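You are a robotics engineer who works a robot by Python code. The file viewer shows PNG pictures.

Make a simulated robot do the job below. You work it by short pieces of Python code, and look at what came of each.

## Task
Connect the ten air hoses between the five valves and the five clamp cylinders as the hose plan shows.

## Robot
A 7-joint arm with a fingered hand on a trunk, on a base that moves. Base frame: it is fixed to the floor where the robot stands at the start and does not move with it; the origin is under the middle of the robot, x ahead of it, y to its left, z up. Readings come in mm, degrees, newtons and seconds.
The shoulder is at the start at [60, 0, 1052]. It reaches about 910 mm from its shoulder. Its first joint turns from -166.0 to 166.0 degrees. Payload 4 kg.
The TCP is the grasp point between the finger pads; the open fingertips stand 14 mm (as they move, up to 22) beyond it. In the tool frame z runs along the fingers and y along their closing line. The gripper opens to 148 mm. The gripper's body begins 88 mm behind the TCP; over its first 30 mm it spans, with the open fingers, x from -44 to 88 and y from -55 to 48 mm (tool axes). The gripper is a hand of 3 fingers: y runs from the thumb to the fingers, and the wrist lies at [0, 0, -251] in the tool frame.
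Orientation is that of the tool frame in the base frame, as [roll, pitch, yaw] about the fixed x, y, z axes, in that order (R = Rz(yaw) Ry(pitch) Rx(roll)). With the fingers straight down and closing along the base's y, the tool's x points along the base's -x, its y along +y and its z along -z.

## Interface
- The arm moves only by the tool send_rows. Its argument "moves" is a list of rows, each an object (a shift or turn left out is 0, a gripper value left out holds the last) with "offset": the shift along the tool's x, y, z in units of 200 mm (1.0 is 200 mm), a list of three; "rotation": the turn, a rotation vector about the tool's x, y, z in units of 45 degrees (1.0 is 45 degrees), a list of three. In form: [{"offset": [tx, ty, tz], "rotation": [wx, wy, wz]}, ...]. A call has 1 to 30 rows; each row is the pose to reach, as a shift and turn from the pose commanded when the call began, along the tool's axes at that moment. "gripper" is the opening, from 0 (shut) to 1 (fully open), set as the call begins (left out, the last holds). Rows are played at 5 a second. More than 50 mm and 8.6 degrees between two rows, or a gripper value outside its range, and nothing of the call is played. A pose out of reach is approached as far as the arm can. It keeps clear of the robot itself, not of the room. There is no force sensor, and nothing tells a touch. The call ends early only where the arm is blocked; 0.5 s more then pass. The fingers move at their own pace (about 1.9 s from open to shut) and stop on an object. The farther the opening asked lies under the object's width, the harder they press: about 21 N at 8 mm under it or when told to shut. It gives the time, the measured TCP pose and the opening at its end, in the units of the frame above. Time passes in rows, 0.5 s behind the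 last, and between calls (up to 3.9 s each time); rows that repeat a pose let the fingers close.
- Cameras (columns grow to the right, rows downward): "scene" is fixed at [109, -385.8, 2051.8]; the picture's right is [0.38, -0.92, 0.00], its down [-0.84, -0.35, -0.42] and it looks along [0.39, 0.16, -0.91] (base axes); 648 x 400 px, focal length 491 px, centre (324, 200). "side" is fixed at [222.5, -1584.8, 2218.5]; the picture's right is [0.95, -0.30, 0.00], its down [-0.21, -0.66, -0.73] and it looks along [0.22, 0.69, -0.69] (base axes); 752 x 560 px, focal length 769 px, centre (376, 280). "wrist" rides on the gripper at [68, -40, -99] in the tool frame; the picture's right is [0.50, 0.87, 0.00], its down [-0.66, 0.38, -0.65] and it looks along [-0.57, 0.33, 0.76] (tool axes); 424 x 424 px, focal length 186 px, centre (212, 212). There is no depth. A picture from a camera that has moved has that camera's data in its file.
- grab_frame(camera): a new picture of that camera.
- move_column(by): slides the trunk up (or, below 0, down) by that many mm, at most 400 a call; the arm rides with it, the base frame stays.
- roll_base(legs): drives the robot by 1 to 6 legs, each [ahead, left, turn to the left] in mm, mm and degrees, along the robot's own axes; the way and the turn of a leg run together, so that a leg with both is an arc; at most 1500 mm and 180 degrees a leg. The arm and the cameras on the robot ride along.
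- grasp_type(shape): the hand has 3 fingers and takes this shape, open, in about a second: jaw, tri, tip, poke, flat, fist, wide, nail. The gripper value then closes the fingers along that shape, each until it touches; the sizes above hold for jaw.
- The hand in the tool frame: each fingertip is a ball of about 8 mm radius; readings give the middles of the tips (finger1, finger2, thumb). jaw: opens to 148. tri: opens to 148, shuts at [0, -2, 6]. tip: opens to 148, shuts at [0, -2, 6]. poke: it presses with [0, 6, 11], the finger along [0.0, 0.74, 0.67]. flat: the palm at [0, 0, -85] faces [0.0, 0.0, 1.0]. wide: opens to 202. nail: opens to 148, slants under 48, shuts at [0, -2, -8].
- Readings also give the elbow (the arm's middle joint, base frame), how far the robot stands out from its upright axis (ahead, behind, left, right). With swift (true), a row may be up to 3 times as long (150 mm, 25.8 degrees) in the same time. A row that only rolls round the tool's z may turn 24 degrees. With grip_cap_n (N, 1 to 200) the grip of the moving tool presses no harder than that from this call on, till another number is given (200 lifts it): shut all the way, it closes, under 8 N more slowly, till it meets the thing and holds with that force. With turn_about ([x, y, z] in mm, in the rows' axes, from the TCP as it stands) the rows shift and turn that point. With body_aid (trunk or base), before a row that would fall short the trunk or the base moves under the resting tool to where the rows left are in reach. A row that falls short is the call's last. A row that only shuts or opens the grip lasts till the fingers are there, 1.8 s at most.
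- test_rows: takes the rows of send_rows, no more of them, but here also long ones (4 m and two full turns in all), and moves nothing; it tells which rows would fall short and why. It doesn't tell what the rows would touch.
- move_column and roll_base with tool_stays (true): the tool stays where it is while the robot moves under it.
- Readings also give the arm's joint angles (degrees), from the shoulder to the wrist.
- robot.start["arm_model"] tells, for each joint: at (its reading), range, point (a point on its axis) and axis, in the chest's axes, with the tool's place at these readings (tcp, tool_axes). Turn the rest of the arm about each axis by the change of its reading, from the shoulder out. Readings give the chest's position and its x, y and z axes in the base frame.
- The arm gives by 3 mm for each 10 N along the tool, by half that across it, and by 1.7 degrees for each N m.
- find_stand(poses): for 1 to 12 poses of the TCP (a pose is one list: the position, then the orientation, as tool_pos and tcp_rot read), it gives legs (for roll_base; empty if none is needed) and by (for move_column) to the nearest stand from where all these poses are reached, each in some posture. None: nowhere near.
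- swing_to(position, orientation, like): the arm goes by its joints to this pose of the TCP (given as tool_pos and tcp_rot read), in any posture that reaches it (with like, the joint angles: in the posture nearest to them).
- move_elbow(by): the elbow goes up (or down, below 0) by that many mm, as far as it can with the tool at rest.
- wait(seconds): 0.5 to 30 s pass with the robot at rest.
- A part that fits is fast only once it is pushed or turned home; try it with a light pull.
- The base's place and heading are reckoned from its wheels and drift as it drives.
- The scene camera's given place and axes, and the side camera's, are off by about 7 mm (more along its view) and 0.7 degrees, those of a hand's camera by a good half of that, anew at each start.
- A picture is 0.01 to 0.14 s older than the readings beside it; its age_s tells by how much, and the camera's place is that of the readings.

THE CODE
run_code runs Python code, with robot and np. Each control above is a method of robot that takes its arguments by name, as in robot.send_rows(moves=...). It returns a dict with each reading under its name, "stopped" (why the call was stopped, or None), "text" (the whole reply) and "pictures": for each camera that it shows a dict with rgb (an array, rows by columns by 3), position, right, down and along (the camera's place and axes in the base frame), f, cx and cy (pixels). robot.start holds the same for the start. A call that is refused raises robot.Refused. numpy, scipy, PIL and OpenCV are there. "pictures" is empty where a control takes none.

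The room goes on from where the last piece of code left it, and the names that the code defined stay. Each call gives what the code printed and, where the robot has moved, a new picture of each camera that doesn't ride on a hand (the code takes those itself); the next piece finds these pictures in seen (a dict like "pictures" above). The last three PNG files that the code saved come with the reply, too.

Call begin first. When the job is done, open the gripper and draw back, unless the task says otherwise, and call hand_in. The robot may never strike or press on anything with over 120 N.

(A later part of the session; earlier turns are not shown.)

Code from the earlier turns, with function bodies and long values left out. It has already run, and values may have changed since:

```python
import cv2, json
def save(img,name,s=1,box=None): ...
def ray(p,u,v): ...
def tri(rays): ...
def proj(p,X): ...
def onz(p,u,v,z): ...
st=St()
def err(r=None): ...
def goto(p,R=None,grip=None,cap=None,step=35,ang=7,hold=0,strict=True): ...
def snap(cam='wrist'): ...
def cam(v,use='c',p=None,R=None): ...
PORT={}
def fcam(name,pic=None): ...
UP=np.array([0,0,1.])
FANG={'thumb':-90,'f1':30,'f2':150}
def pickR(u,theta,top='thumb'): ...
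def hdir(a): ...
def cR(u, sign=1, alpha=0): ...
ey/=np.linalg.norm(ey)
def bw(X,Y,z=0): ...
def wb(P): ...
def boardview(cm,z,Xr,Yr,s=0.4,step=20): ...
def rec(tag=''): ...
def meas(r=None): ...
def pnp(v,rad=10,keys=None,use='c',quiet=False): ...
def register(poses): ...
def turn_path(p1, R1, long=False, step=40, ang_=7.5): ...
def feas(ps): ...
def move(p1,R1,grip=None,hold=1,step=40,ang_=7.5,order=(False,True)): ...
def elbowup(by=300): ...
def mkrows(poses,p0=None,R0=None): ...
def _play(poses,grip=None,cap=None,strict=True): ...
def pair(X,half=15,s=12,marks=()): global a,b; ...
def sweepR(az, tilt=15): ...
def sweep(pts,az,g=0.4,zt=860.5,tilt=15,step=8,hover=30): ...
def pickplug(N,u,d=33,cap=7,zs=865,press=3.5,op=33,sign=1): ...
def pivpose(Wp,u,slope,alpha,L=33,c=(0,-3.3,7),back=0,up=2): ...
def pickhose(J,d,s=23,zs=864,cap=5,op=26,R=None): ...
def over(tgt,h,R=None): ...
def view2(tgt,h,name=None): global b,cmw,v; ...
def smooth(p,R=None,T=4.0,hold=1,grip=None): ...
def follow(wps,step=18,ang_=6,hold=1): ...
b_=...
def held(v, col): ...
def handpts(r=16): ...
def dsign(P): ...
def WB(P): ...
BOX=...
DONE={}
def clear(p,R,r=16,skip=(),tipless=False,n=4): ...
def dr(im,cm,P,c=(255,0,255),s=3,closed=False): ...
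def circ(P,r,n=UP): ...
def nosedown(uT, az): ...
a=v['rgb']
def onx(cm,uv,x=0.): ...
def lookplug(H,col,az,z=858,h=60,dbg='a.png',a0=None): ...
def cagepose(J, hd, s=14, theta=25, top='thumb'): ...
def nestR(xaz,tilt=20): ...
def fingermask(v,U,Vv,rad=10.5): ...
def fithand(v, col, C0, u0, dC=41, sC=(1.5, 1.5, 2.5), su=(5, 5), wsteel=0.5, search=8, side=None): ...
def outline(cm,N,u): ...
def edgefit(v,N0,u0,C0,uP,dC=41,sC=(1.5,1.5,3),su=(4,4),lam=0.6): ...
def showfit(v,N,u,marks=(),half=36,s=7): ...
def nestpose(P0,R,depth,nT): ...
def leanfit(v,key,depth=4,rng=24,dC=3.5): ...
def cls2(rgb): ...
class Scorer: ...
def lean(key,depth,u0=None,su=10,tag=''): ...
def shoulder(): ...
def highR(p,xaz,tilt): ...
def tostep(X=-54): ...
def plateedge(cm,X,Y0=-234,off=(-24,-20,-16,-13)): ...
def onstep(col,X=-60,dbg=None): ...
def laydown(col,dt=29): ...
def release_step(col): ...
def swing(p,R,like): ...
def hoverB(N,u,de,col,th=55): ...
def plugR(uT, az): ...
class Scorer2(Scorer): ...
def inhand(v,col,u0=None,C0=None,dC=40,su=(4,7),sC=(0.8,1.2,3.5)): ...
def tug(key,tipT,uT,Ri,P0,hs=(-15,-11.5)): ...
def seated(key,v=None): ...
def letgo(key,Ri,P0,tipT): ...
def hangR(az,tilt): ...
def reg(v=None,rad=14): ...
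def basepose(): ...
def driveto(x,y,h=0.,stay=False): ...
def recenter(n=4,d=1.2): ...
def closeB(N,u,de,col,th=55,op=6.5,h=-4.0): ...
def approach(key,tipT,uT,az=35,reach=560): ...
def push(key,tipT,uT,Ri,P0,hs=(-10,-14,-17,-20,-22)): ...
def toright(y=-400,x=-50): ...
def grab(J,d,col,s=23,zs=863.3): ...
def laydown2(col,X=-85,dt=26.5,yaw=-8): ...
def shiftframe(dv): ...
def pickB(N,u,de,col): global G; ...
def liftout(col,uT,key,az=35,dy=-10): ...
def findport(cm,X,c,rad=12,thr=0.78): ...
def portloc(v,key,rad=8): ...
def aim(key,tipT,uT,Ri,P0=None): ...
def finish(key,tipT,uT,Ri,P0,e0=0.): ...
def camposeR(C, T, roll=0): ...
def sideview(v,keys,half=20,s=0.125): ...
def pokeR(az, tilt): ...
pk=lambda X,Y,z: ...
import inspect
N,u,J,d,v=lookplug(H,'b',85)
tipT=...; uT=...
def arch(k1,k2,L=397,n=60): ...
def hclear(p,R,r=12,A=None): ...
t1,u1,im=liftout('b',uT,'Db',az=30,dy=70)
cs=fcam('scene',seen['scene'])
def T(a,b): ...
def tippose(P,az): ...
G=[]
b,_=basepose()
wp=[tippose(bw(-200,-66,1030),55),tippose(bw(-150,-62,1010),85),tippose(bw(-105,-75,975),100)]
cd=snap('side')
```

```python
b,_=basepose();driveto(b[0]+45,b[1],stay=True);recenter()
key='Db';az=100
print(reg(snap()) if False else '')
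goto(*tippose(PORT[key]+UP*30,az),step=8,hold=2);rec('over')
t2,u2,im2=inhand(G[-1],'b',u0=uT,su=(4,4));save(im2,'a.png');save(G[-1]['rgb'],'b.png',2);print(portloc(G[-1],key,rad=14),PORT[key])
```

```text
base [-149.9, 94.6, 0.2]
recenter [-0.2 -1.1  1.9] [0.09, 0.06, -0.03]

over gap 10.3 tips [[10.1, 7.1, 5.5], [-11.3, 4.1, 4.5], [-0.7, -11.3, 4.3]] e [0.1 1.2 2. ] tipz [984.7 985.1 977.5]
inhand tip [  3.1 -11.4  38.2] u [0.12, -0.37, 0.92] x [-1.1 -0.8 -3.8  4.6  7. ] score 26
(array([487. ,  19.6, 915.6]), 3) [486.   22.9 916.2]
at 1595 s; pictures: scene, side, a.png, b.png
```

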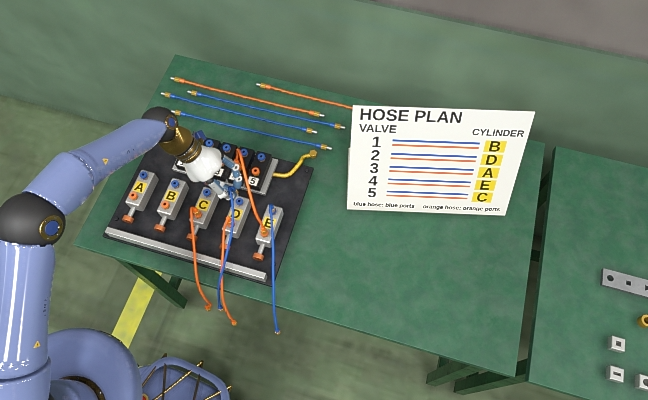

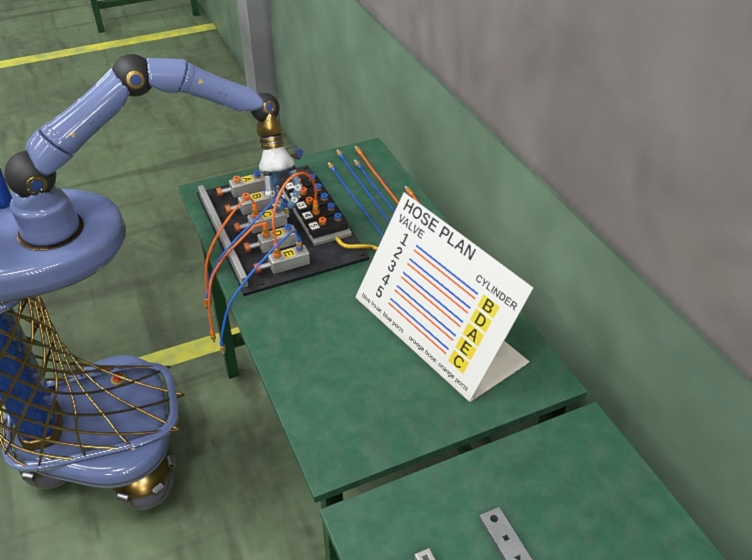

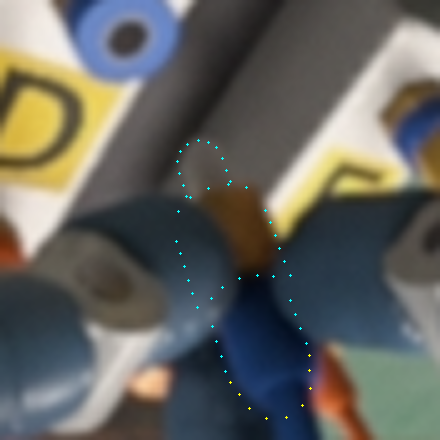

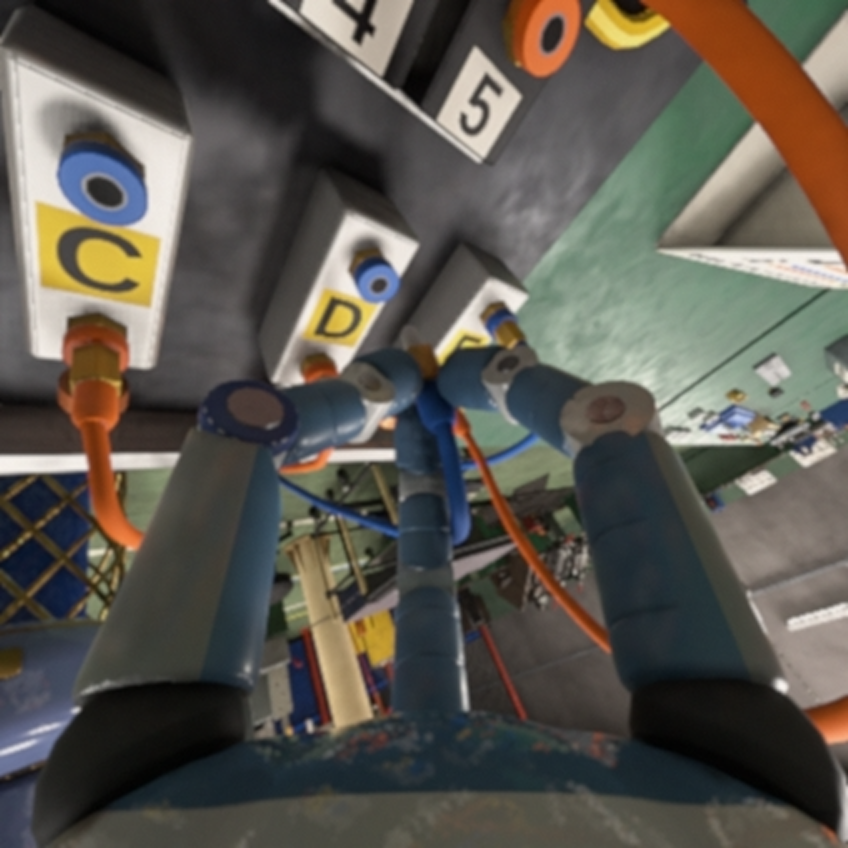

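```python
tipT,uT=t2,u2
goto(*tippose(PORT[key]+UP*22,az),step=5,hold=2);rec('over')
t2,u2,im2=inhand(G[-1],'b',u0=uT,su=(4,4))
if np.linalg.norm(t2-tipT)<2.5:
    tipT=(tipT+t2)/2;uT=(uT+u2)/np.linalg.norm(uT+u2);Ri=plugR(uT,az)
    P0,ims=aim(key,tipT,uT,Ri);save(np.hstack([cv2.resize(i,(320,320)) for i in [im2]+ims]),'a.png')
else: save(im2,'a.png')
```

```text
over gap 9.3 tips [[9.9, 7.1, 6.5], [-12.6, 4.7, 6.2], [-0.7, -11.3, 4.3]] e [1.2 0.9 0.5] tipz [974.  976.1 970.4]
inhand tip [-0.7 -2.5 39.4] u [0.05, -0.17, 0.98] x [-0.7  0.1 -5.3 -4.8 11.4] score 29
at 1596 s; pictures: scene, side, a.png
```

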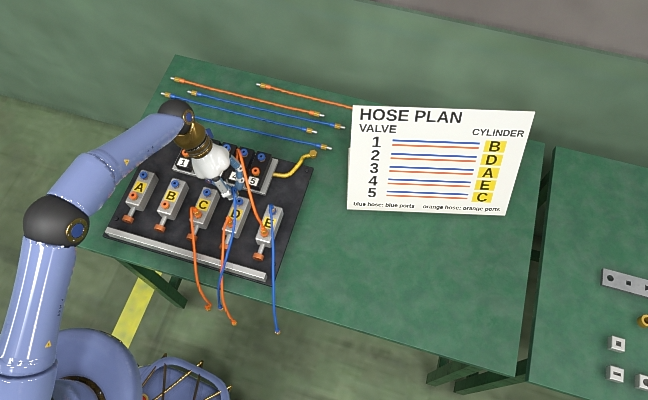

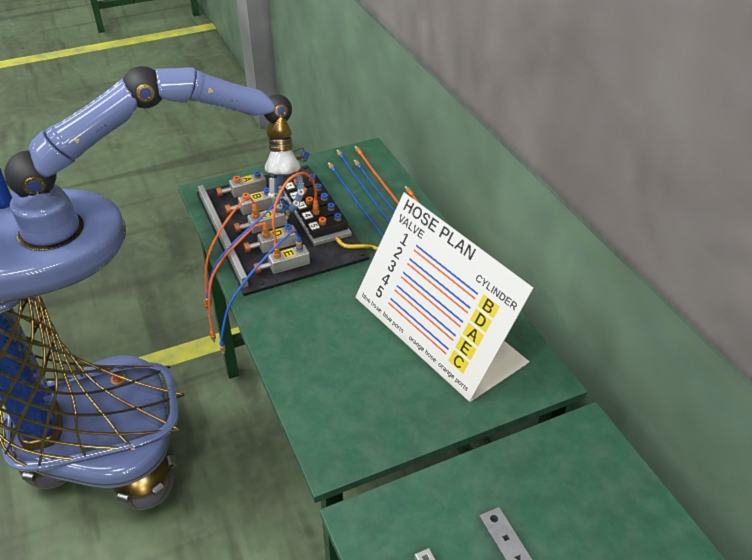

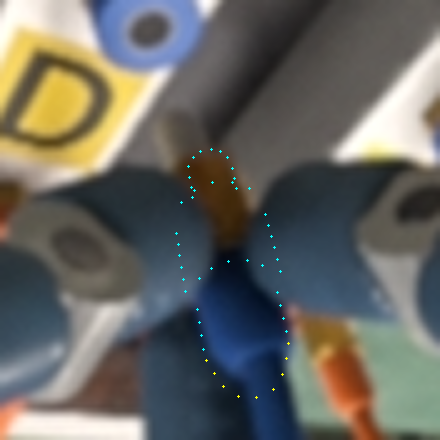

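```python
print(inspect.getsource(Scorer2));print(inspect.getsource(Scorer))
def gam(v,g=0.6):
    w=dict(v);w['rgb']=(255*(v['rgb']/255.)**g).astype(np.uint8);return w
v=G[-1];a=Scorer2(gam(v),'b').show(tipT,uT,half=40,k=6);b_=Scorer2(gam(G[-2]),'b').show(tipT,uT,half=40,k=6)
save(np.hstack([b_,a]),'a.png',1.3)
```

```text
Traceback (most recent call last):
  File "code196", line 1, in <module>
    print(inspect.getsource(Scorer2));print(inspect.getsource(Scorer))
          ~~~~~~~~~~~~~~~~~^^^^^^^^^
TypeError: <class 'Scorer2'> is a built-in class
at 1596 s; pictures: none, as the robot has not moved
```

```python
def gam(v,g=0.6):
    w=dict(v);w['rgb']=(255*(v['rgb']/255.)**g).astype(np.uint8);return w
v=G[-1];a=Scorer2(gam(v),'b').show(tipT,uT,half=40,k=6);b_=Scorer2(gam(G[-2]),'b').show(tipT,uT,half=40,k=6)
save(np.hstack([b_,a]),'a.png',1.3)
```

```text
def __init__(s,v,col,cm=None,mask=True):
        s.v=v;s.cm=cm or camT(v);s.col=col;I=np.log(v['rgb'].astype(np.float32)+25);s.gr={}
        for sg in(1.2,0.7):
at 1596 s; pictures: a.png
```

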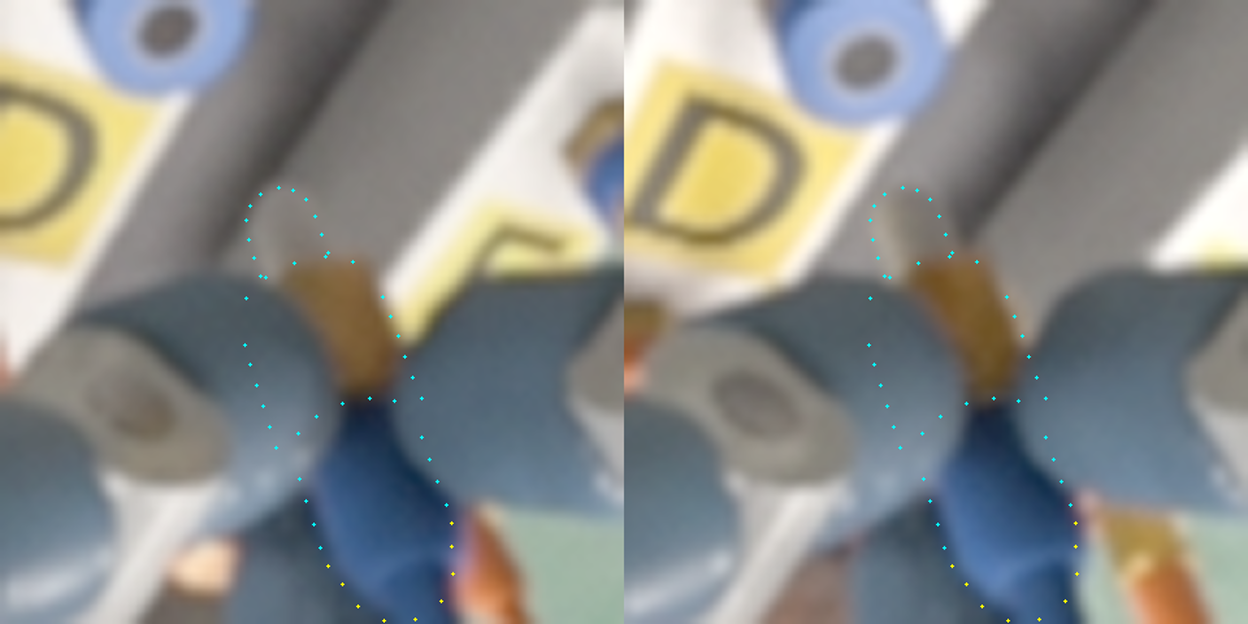

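```python
tipT=np.array([2.8,-11.7,38.0]);uT=np.array([0.10,-0.39,0.915]);uT/=np.linalg.norm(uT);Ri=plugR(uT,az)
P0,ims=aim(key,tipT,uT,Ri);save(np.hstack([cv2.resize(i,(400,400)) for i in ims]),'a.png')
```

```text
+3 gap 8.7 tips [[10.7, 6.7, 6.0], [-12.6, 4.7, 6.2], [-0.4, -10.6, 6.2]] e [ 0.2  1.6 -0.3] tipz [953.6 955.  947.8]
-2 gap 8.8 tips [[10.7, 6.7, 6.0], [-12.6, 4.7, 6.2], [-0.4, -10.6, 6.2]] e [ 0.2  1.5 -0.8] tipz [948.1 949.5 942.3]
-6 gap 9.3 tips [[10.2, 7.0, 4.0], [-11.1, 4.4, 5.5], [0.1, -10.4, 4.4]] e [-0.3  1.2  2.1] tipz [949.  948.8 942.9]
at 1602 s; pictures: scene, side, a.png
```

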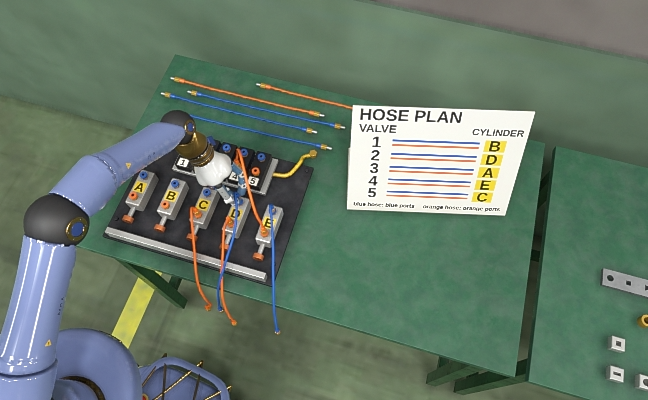

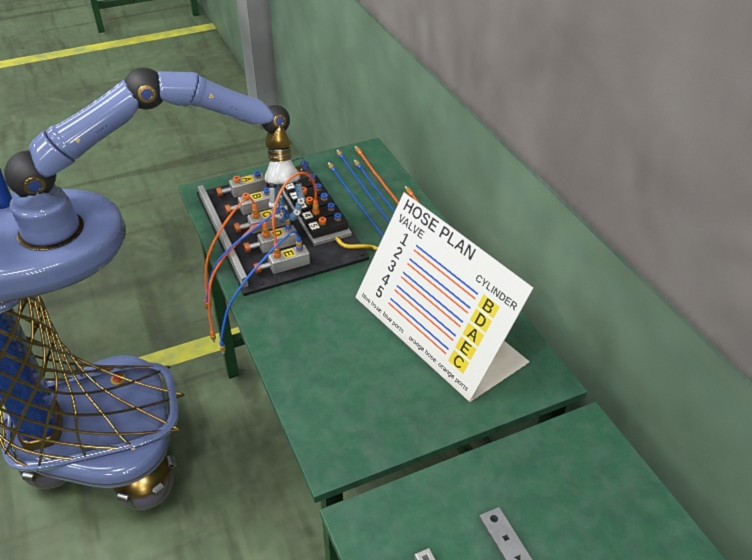

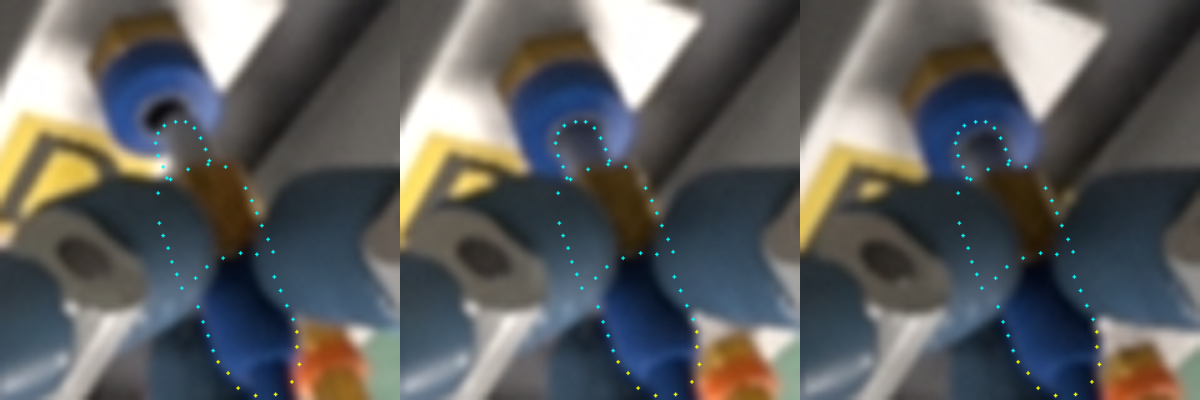

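```python
ims=[];dp,off,Nl,ul=lean(key,3.0,su=8)
print(Nl,ul, st.R@ul, st.Pc-PORT[key],P0-PORT[key])
v=G[-1];save(np.hstack([ims[0],cv2.resize(gam(v)['rgb'][150:218,170:238],None,fx=5,fy=5,interpolation=cv2.INTER_CUBIC)]),'a.png',1.8)
```

```text
gap 9.3 tips [[10.2, 7.0, 4.0], [-11.1, 4.4, 5.5], [0.1, -10.4, 4.4]] e [-0.3  1.2  2.1] tipz [949.  948.8 942.9]
   depth 6.2 ball off [-4.4 -5. ] ballT [-6.2  7.8  3.5] score 23 0
[  3.4 -12.3  37.8] [ 0.2 -0.5  0.8] [ 0.1  0.1 -1. ] [ 0.8 -0.6 -0.9] [ 0.8 -0.6 -0.9]
at 1602 s; pictures: a.png
```

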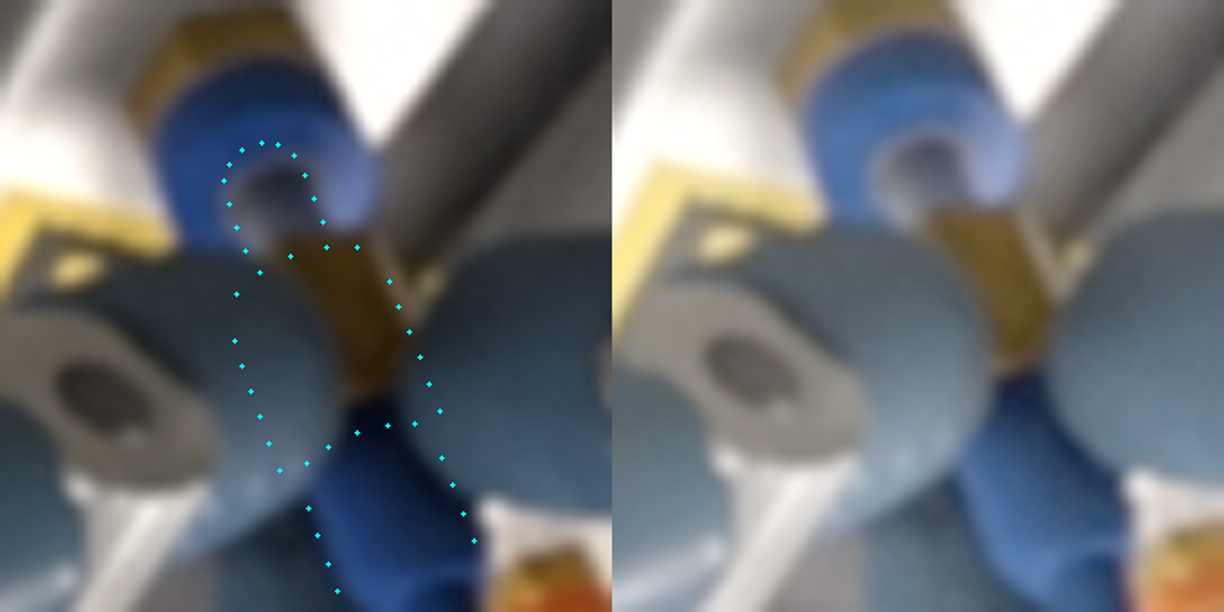

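```python
for v in G[-4:]:
    cm=cam(v);print(proj(cm,P0),proj(cm,PORT[key]), 'tp',v['tp'])
ims=[]
for v in G[-3:]:
    cm=cam(v);im=cv2.resize(gam(v)['rgb'][140:200,170:230],None,fx=7,fy=7,interpolation=cv2.INTER_CUBIC)
    t=np.linspace(0,2*np.pi,24)
    for r_ in (3.8,9.):
        for q in proj(cm,P0+np.c_[r_*np.cos(t),r_*np.sin(t),0*t]): cv2.circle(im,(int((q[0]-170+.5)*7),int((q[1]-140+.5)*7)),1,(255,0,255),-1)
    ims.append(im)
save(np.hstack(ims),'a.png')
```

```text
[201.  161.7] [200.1 163. ] tp [487.6  28.2 957.6]
[202.7 166.1] [201.8 167.4] tp [487.6  28.1 952.1]
[204.1 169.7] [203.2 171. ] tp [487.1  27.8 951. ]
[204.1 169.7] [203.2 171. ] tp [487.1  27.8 951. ]
at 1602 s; pictures: a.png
```

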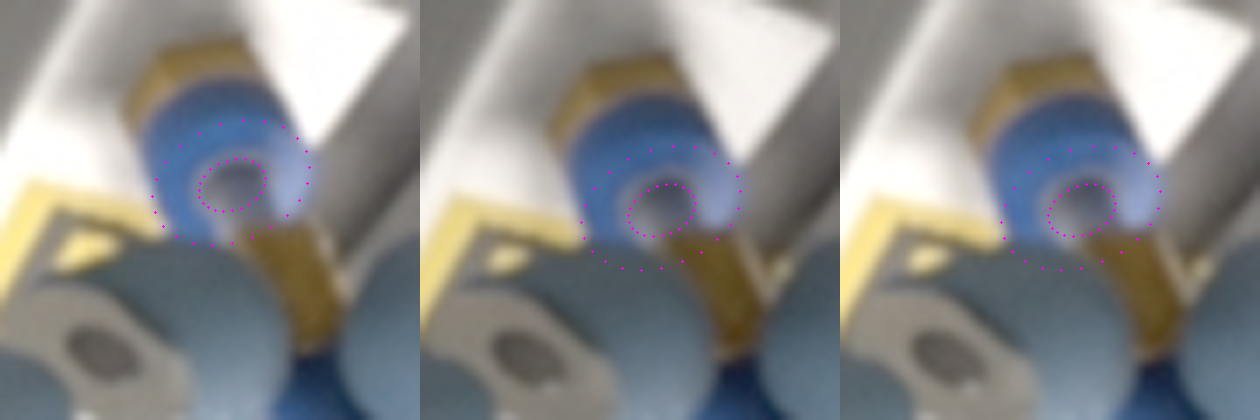

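```python
finish(key,tipT,uT,Ri,P0,0.)
```

```text
cmd,lag,depth [(-10, np.float64(1.1), np.float64(8.9)), (-14, np.float64(2.8), np.float64(11.2)), (-17, np.float64(4.4), np.float64(12.6)), (-20, np.float64(7.2), np.float64(12.8)), (-22, np.float64(5.0), np.float64(17.0))] gap 8.8
-16.5 gap 7.5 tips [[10.2, 7.7, 6.4], [-12.2, 4.1, 7.4], [0.4, -10.7, 5.0]] e [-1.1  1.8  2.1] tipz [936.6 936.5 931.7]
-13.5 gap 7.9 tips [[11.3, 6.9, 5.6], [-12.4, 4.2, 6.3], [0.0, -11.4, 6.0]] e [-1.   1.8 -0.9] tipz [936.9 937.6 930.6]
CHECK
at 1610 s; pictures: scene, side, a.png
```

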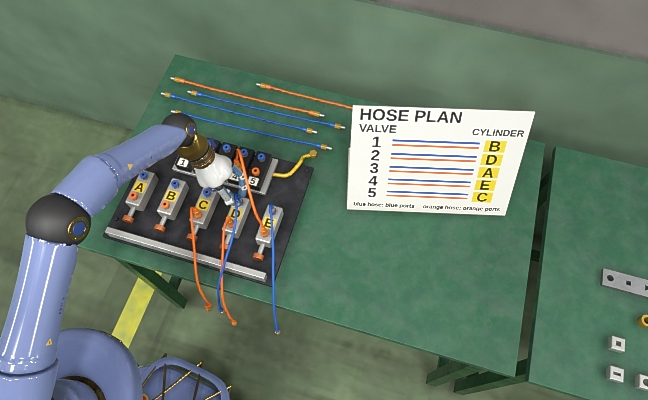

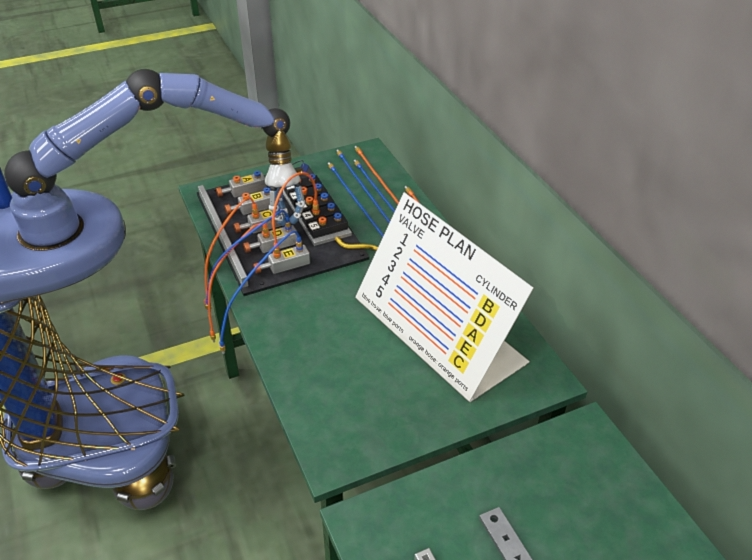

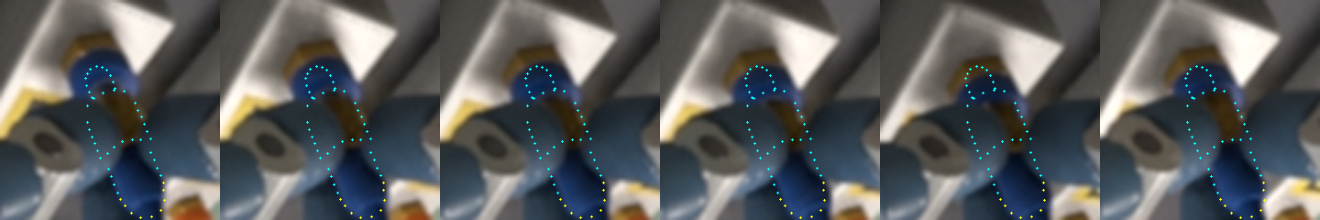

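```python
ims2=tug(key,tipT,uT,Ri,P0,hs=(-11.5,))
e=err()[0][2]
if e<-1.8:
    im=letgo(key,Ri,P0,tipT);save(np.hstack([cv2.resize(ims2[-1],(288,288)),im]),'a.png',2)
else: save(ims2[-1],'a.png',2)
def finish(key,tipT,uT,Ri,P0,e0=0.):
    st.p=st.p+UP*e0
    ims,D=push(key,tipT,uT,Ri,P0);ok=False
    if D[-1][2]>14 and D[-1][1]>3.5:
        h=-min(D[-1][2],17.5)+3.5;ims2=tug(key,tipT,uT,Ri,P0,hs=(h-3,h))
        if err()[0][2]>=-1.5: ims2=tug(key,tipT,uT,Ri,P0,hs=(h+2,))
        ims.append(ims2[-1])
        if err()[0][2]<-1.5: ims.append(letgo(key,Ri,P0,tipT));ok=True
    save(np.hstack([cv2.resize(i,(200,200)) for i in ims]),'a.png',1.0);print('LATCHED' if ok else 'CHECK');return ok
```

```text
-11.5 gap 6.6 tips [[10.5, 5.9, 5.8], [-12.0, 5.2, 7.9], [0.2, -12.1, 5.7]] e [-1.   0.2 -0.6] tipz [938.7 938.8 932.9]
at 1611 s; pictures: scene, side, a.png
```

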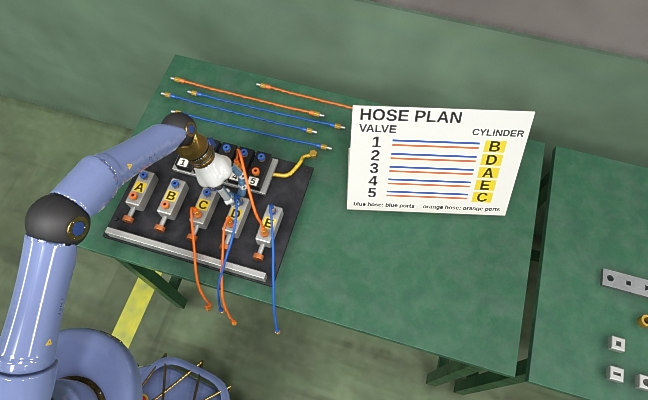

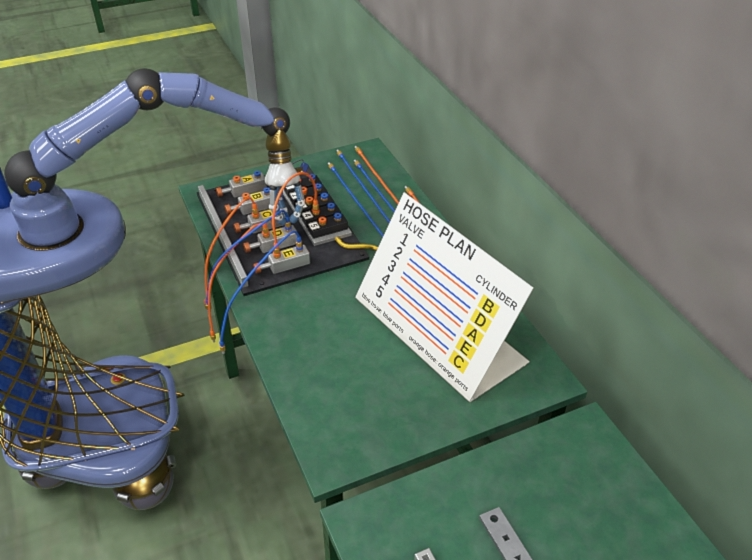

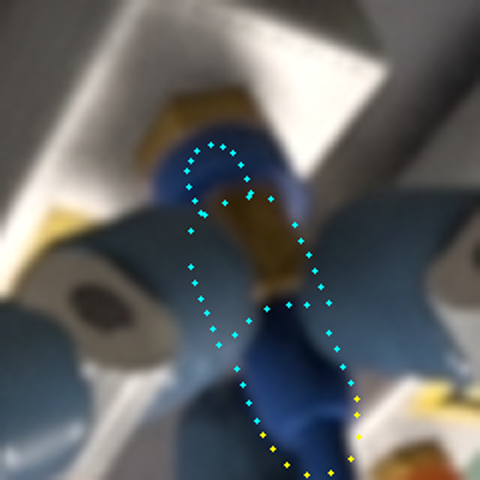

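```python
ims,D=push(key,tipT,uT,Ri,P0,hs=(-16,-20,-23))
im=letgo(key,Ri,P0,tipT);save(np.hstack([cv2.resize(i,(288,288)) for i in ims+[im]]),'a.png',1.2)
```

```text
cmd,lag,depth [(-16, np.float64(2.0), np.float64(14.0)), (-20, np.float64(4.3), np.float64(15.7)), (-23, np.float64(2.6), np.float64(20.4))] gap 6.0
seated depth 12.5 score 43 0
at 1620 s; pictures: scene, side, a.png
```

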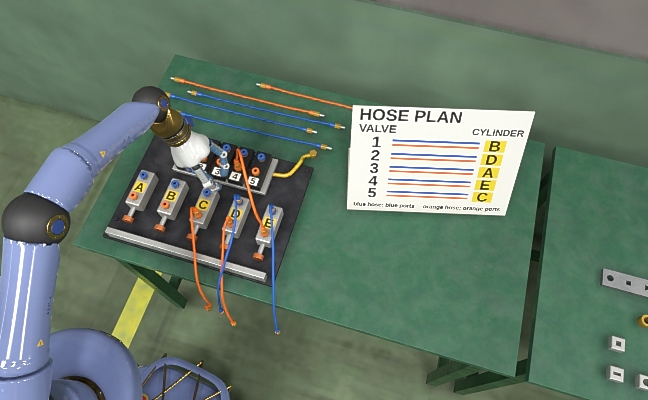

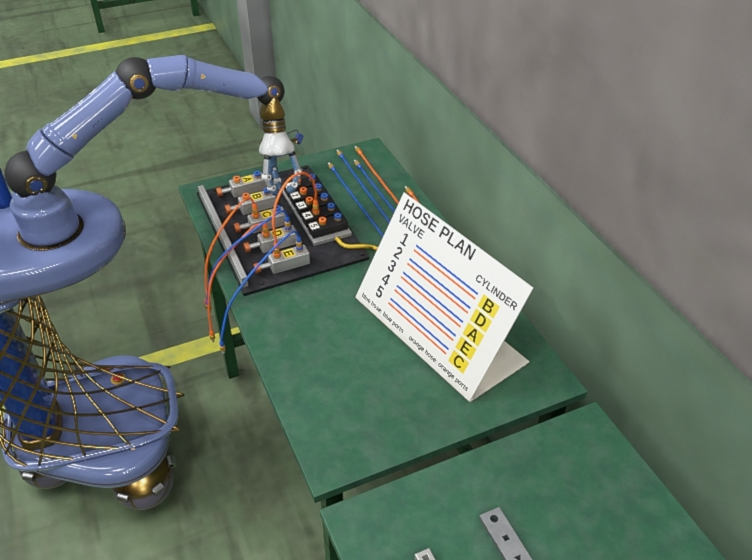

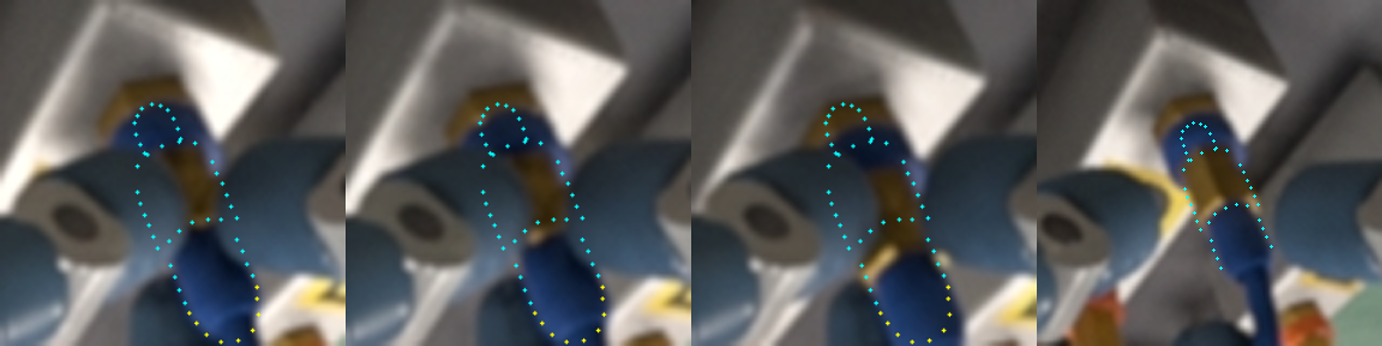

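```python
print(FANG, BOX.keys())
k2=[k for k in FANG if abs((FANG[k]-150+180)%360-180)<10][0]
def lowview(key,haz,dist=150,th=52,zc=952,side=0):
    h=hdir(haz);R=pickR(h,th,k2);C=PORT[key]*[1,1,0]+UP*zc-h*dist+np.cross(UP,h)*side
    return C-R@np.array([68,-40,-99.]),R
for haz in(-60,-75,-90,-105):
    p,R=lowview('Db',haz,165);print(haz,wb(p),clear(p,R,25,n=3),hclear(p,R,25),feas(turn_path(p+UP*60,R)))
```

```text
{'thumb': -90, 'f1': 30, 'f2': 150} dict_keys(['bench', 'plate', 'rail', 'valves', 'cylA', 'rodA', 'cylB', 'rodB', 'cylC', 'rodC', 'cylD', 'rodD', 'cylE', 'rodE', 'p1o', 'p1b', 'p2o', 'p2b', 'p3o', 'p3b', 'p4o', 'p4b', 'p5o', 'p5b', 'pAb', 'pAo', 'pBb', 'pBo', 'pCb', 'pCo', 'pDb', 'pDo', 'pEb', 'pEo'])
-60 [-109.5  -54.3  953.2] [('plugCo', 11.0), ('plugDb', 13.2), ('pBo', 20.4)] {'4o': 75} (True, 'every row is in reach')
-75 [-99.8 -51.8 953.2] [('plugCo', -4.2), ('plugDb', 13.8), ('pBb', 19.7)] {'4o': 61} (True, 'every row is in reach')
-90 [-89.8 -51.8 953.2] [('plugCo', 6.5), ('plugDb', 13.7), ('pBb', 18.5)] {'4o': 39} (True, 'every row is in reach')
-105 [-80.1 -54.4 953.2] [('plug4o', 8.5), ('plugDb', 13.1), ('pCb', 22.4)] {'4o': 13} (False, 'would fall short: row 9 (row 9: the arm is stretched; short by 3.0 mm and 5.0 degrees; no clear posture reaches the last pose from here; it does with the base 100.0 mm ahead and 0.0 to the left; it does with the tool turned by [1.0, -10.0, 11.0] degrees about the base axes; with body_aid the robot looks for a place from which the rows are in reach)')
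at 1620 s; pictures: scene, side
```

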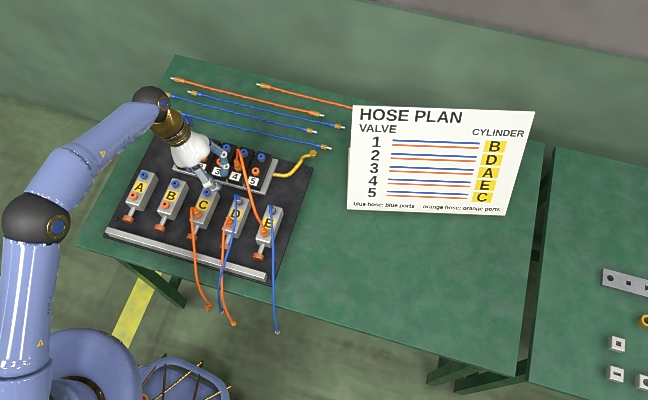

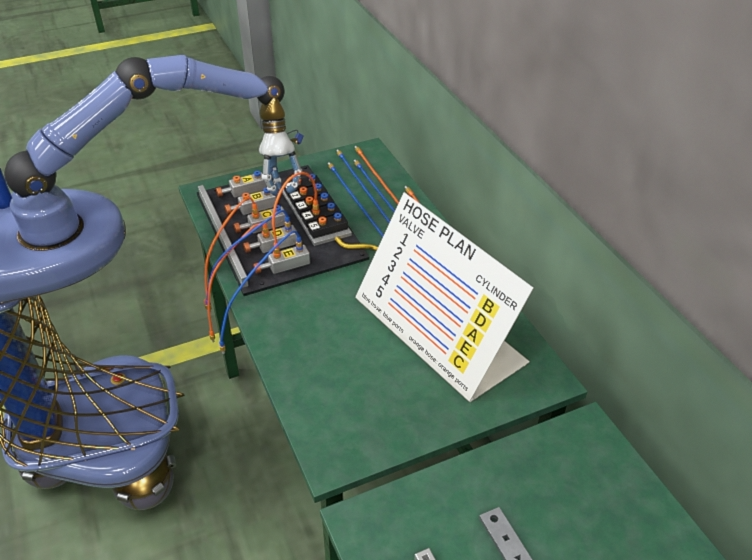

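```python
p,R=lowview('Db',-88,165,zc=956,side=15);print(clear(p,R,20,n=3),hclear(p,R,20))
move(p+UP*70+ey*15,R,grip=0.17,hold=0,order=(False,));goto(p,R,step=10,hold=2);G=[];rec('low')
save(G[-1]['rgb'],'b.png',2);save(sideview(gam(G[-1],0.7),['Db','Eb','Do','Co']),'a.png',1)
```

```text
[('plugDb', 17.4), ('plugCo', 21.0), ('pBb', 25.9)] {'4o': 31}
low gap 25.1 tips [[17.6, 10.0, 5.7], [-18.7, 10.1, 5.8], [0.3, -20.3, 6.2]] e [0.4 0.9 0.5] tipz [946.1 970.9 945.7]
at 1625 s; pictures: scene, side, b.png, a.png
```

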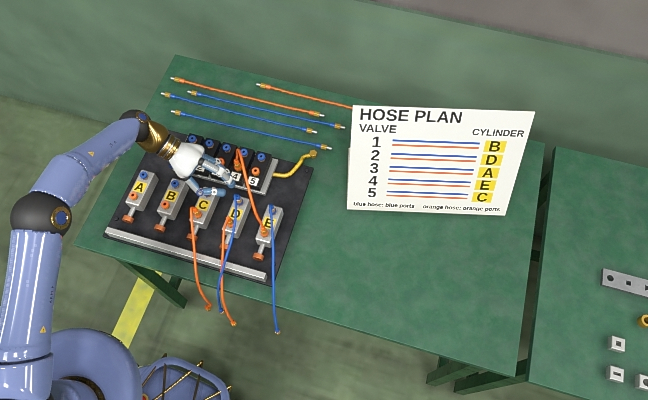

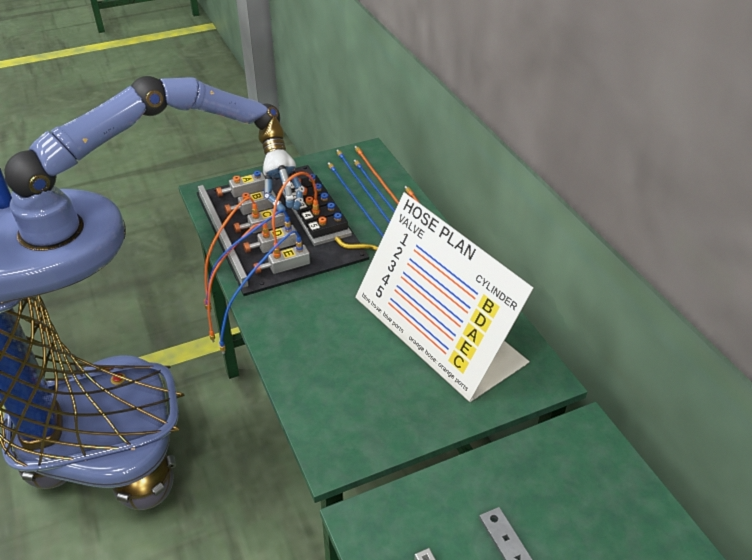

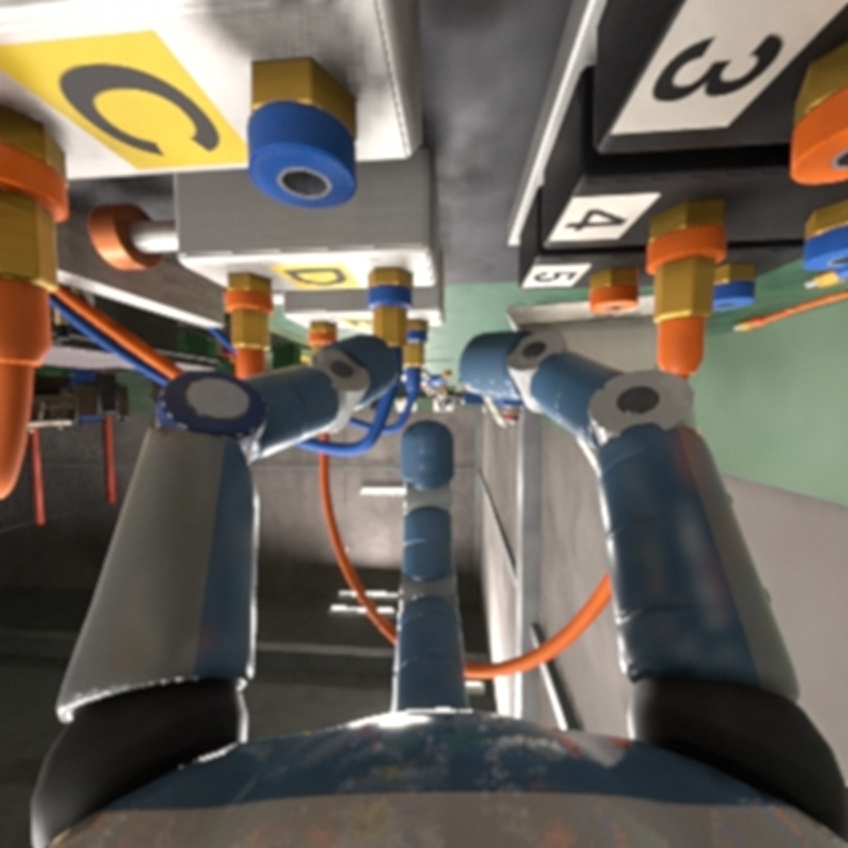

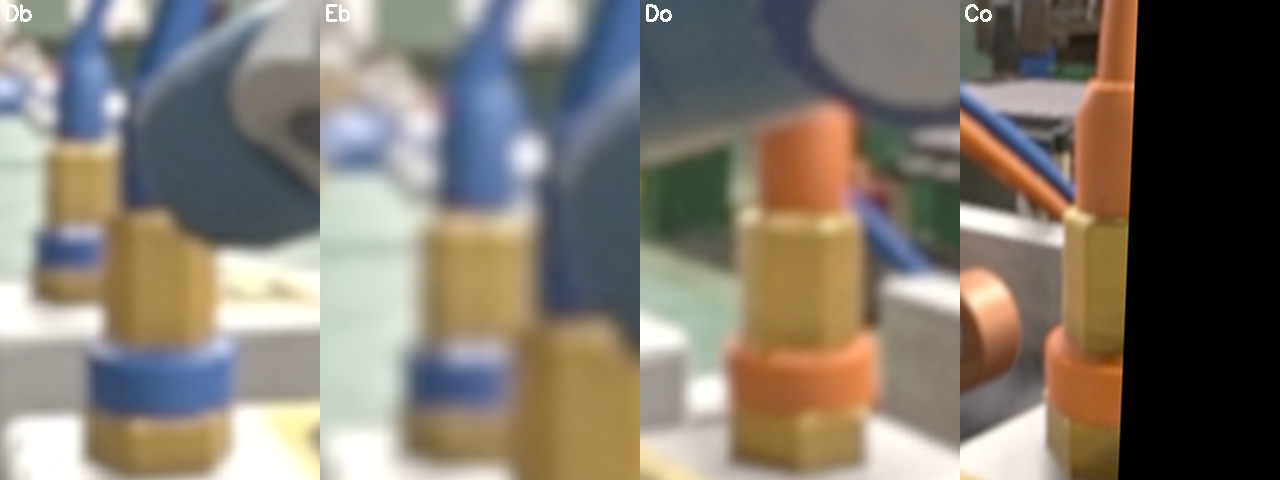

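```python
goto(st.p+UP*90+ey*50,st.R,step=20,hold=0)
cd=fcam('side',seen['side']);cs=fcam('scene',seen['scene'])
for uv in[(260,127),(279,125),(245,20),(300,147),(230,50),(200,20)]: print(uv,wb(onz(cd,*uv,0)))
for uv in[(0,97),(60,115),(120,130)]: print('scene',uv,wb(onz(cs,*uv,0)))
save(boardview(cs,855,(60,380),(-330,330),s=0.55),'a.png')
print(st.last['stands out'],basepose(),st.last['chest position'],shoulder())
```

```text
(260, 127) [ 360.5 1859.4    0. ]
(279, 125) [ 460.  1837.5    0. ]
(245, 20) [ 674.5 3157.1    0. ]
(300, 147) [ 490.5 1591.8    0. ]
(230, 50) [ 463.7 2783.8    0. ]
(200, 20) [ 402.8 3276.1    0. ]
scene (0, 97) [ 452.9 1578.3    0. ]
scene (60, 115) [ 441.6 1227.9    0. ]
scene (120, 130) [446.6 898.3   0. ]
[712.0, 322.0, 312.0, 323.0] (array([-156.9,   90.9,    0. ]), np.float64(0.00880964186091679)) [-153.7, 93.1, 1156.7] [-100.7   89.5 1156.7]
at 1626 s; pictures: scene, side, a.png
```

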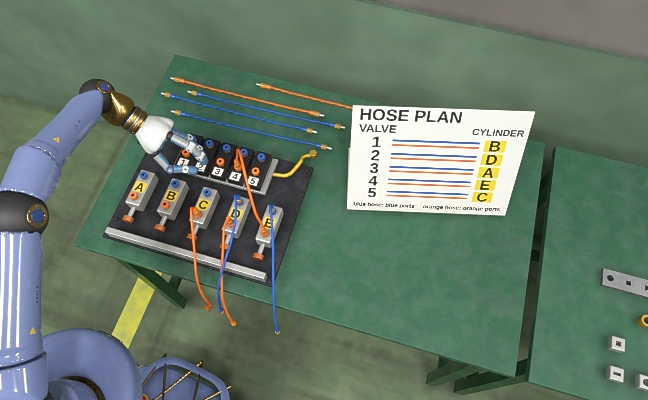

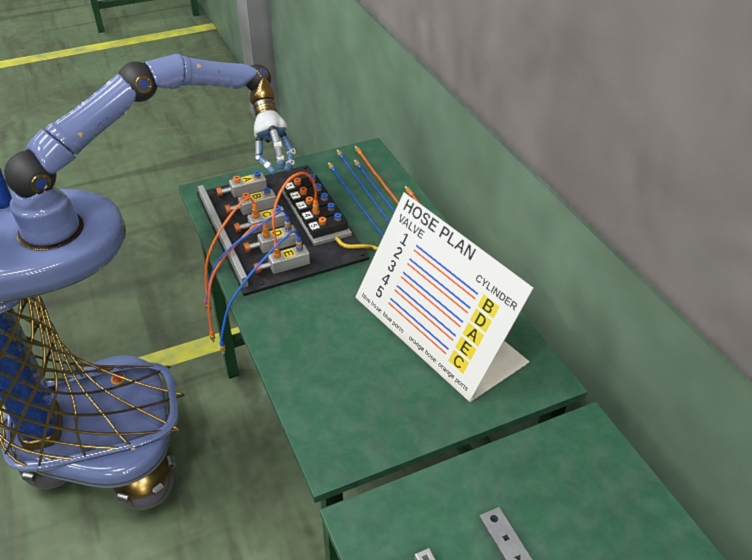

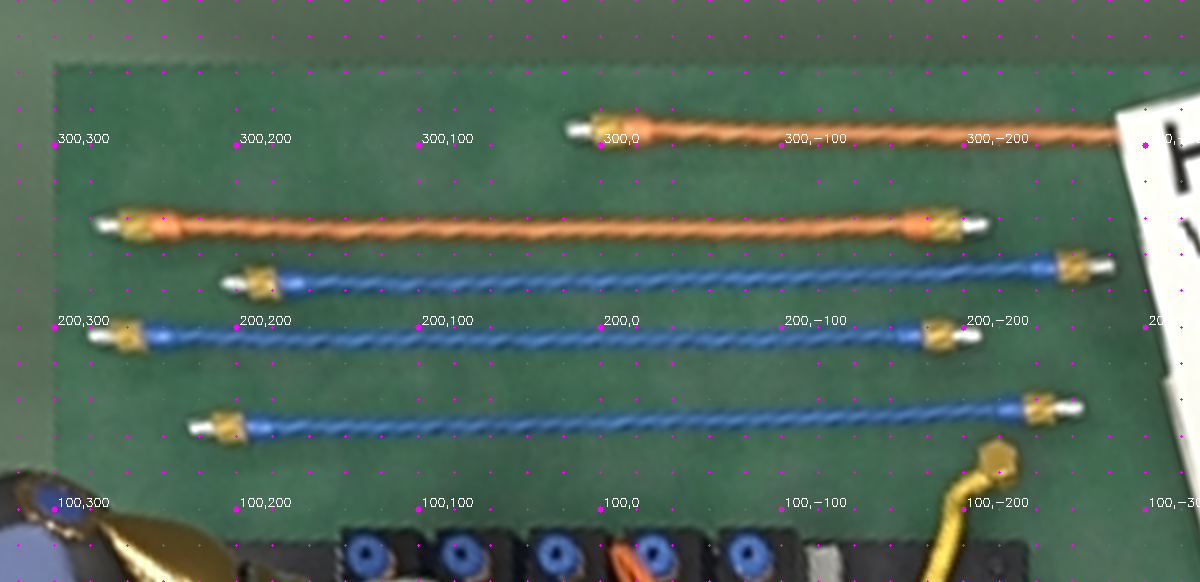

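```python
b,_=basepose()
p=b+np.array([400,-60,1200.]);move(p,cR(hdir(70),1),hold=0);print(st.last['joint angles'])
driveto(-157,775)
b,_=basepose();move(b+np.array([330,-330,1150.]),cR(hdir(70),1),hold=0)
driveto(370,775);print(st.last['joint angles'],st.last['stands out'])
```

```text
[-5.1, -2.5, -14.3, 106.6, -0.5, 75.5, 10.9]
base [-149.6, 770.6, -0.4]
base [376.9, 772.7, -0.3]
[20.8, 13.7, -34.0, 98.0, 8.1, 70.9, -37.4] [387.0, 311.0, 307.0, 383.0]
at 1641 s; pictures: scene, side
```

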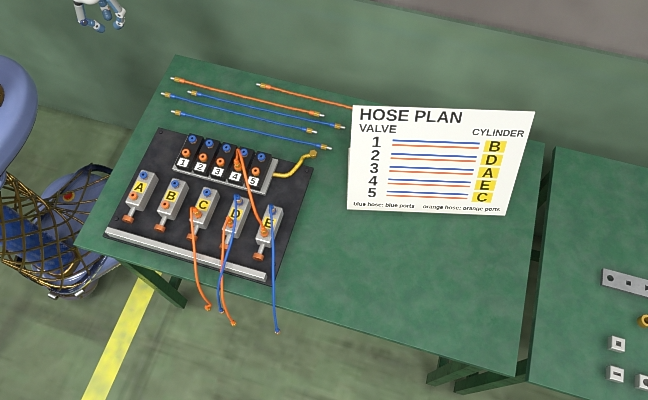

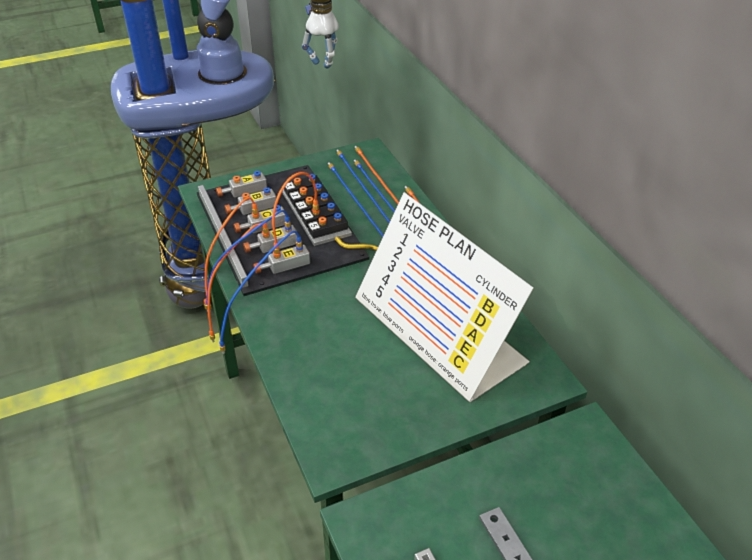

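```python
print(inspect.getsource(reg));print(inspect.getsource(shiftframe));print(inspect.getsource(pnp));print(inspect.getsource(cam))
move(bw(0,190,1000),cR(hdir(70),1),hold=1);recenter();v=snap();save(v['rgb'],'a.png',2);print(st.last['joint angles'])
o=pnp(v,rad=25,keys=[k for k in PORT if k not in DONE])
```

```text
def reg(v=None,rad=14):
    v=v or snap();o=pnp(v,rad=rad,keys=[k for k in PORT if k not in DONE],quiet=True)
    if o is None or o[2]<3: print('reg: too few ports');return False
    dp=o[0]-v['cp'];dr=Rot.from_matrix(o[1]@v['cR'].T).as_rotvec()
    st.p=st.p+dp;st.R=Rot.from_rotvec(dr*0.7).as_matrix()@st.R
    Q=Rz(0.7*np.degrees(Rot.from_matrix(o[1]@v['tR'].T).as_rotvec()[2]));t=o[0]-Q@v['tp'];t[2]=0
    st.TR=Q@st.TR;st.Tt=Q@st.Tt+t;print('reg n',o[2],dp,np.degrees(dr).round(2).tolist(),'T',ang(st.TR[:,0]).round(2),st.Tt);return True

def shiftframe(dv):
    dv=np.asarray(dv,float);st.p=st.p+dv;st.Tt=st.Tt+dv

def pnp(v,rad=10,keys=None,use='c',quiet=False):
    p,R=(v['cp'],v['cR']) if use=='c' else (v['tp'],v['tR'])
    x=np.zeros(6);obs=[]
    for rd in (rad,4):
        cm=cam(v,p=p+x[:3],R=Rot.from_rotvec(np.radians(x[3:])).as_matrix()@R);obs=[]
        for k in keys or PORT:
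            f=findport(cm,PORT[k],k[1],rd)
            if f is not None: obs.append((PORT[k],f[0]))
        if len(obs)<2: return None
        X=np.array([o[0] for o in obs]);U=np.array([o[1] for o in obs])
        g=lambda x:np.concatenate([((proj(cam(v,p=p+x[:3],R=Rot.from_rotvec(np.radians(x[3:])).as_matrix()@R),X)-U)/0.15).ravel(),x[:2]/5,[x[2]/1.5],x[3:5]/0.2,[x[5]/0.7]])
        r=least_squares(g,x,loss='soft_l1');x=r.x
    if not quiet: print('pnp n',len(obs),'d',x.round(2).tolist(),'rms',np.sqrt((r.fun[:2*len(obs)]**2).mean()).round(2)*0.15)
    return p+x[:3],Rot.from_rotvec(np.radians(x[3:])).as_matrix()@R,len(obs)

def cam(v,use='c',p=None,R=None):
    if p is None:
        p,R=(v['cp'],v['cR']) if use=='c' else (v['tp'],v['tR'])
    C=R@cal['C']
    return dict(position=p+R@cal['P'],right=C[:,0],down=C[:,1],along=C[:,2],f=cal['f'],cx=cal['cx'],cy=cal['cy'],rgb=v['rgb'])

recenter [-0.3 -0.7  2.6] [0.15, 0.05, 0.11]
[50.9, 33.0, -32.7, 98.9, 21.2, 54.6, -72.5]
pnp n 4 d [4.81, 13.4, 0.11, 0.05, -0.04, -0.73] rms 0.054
at 1645 s; pictures: scene, side, a.png
```

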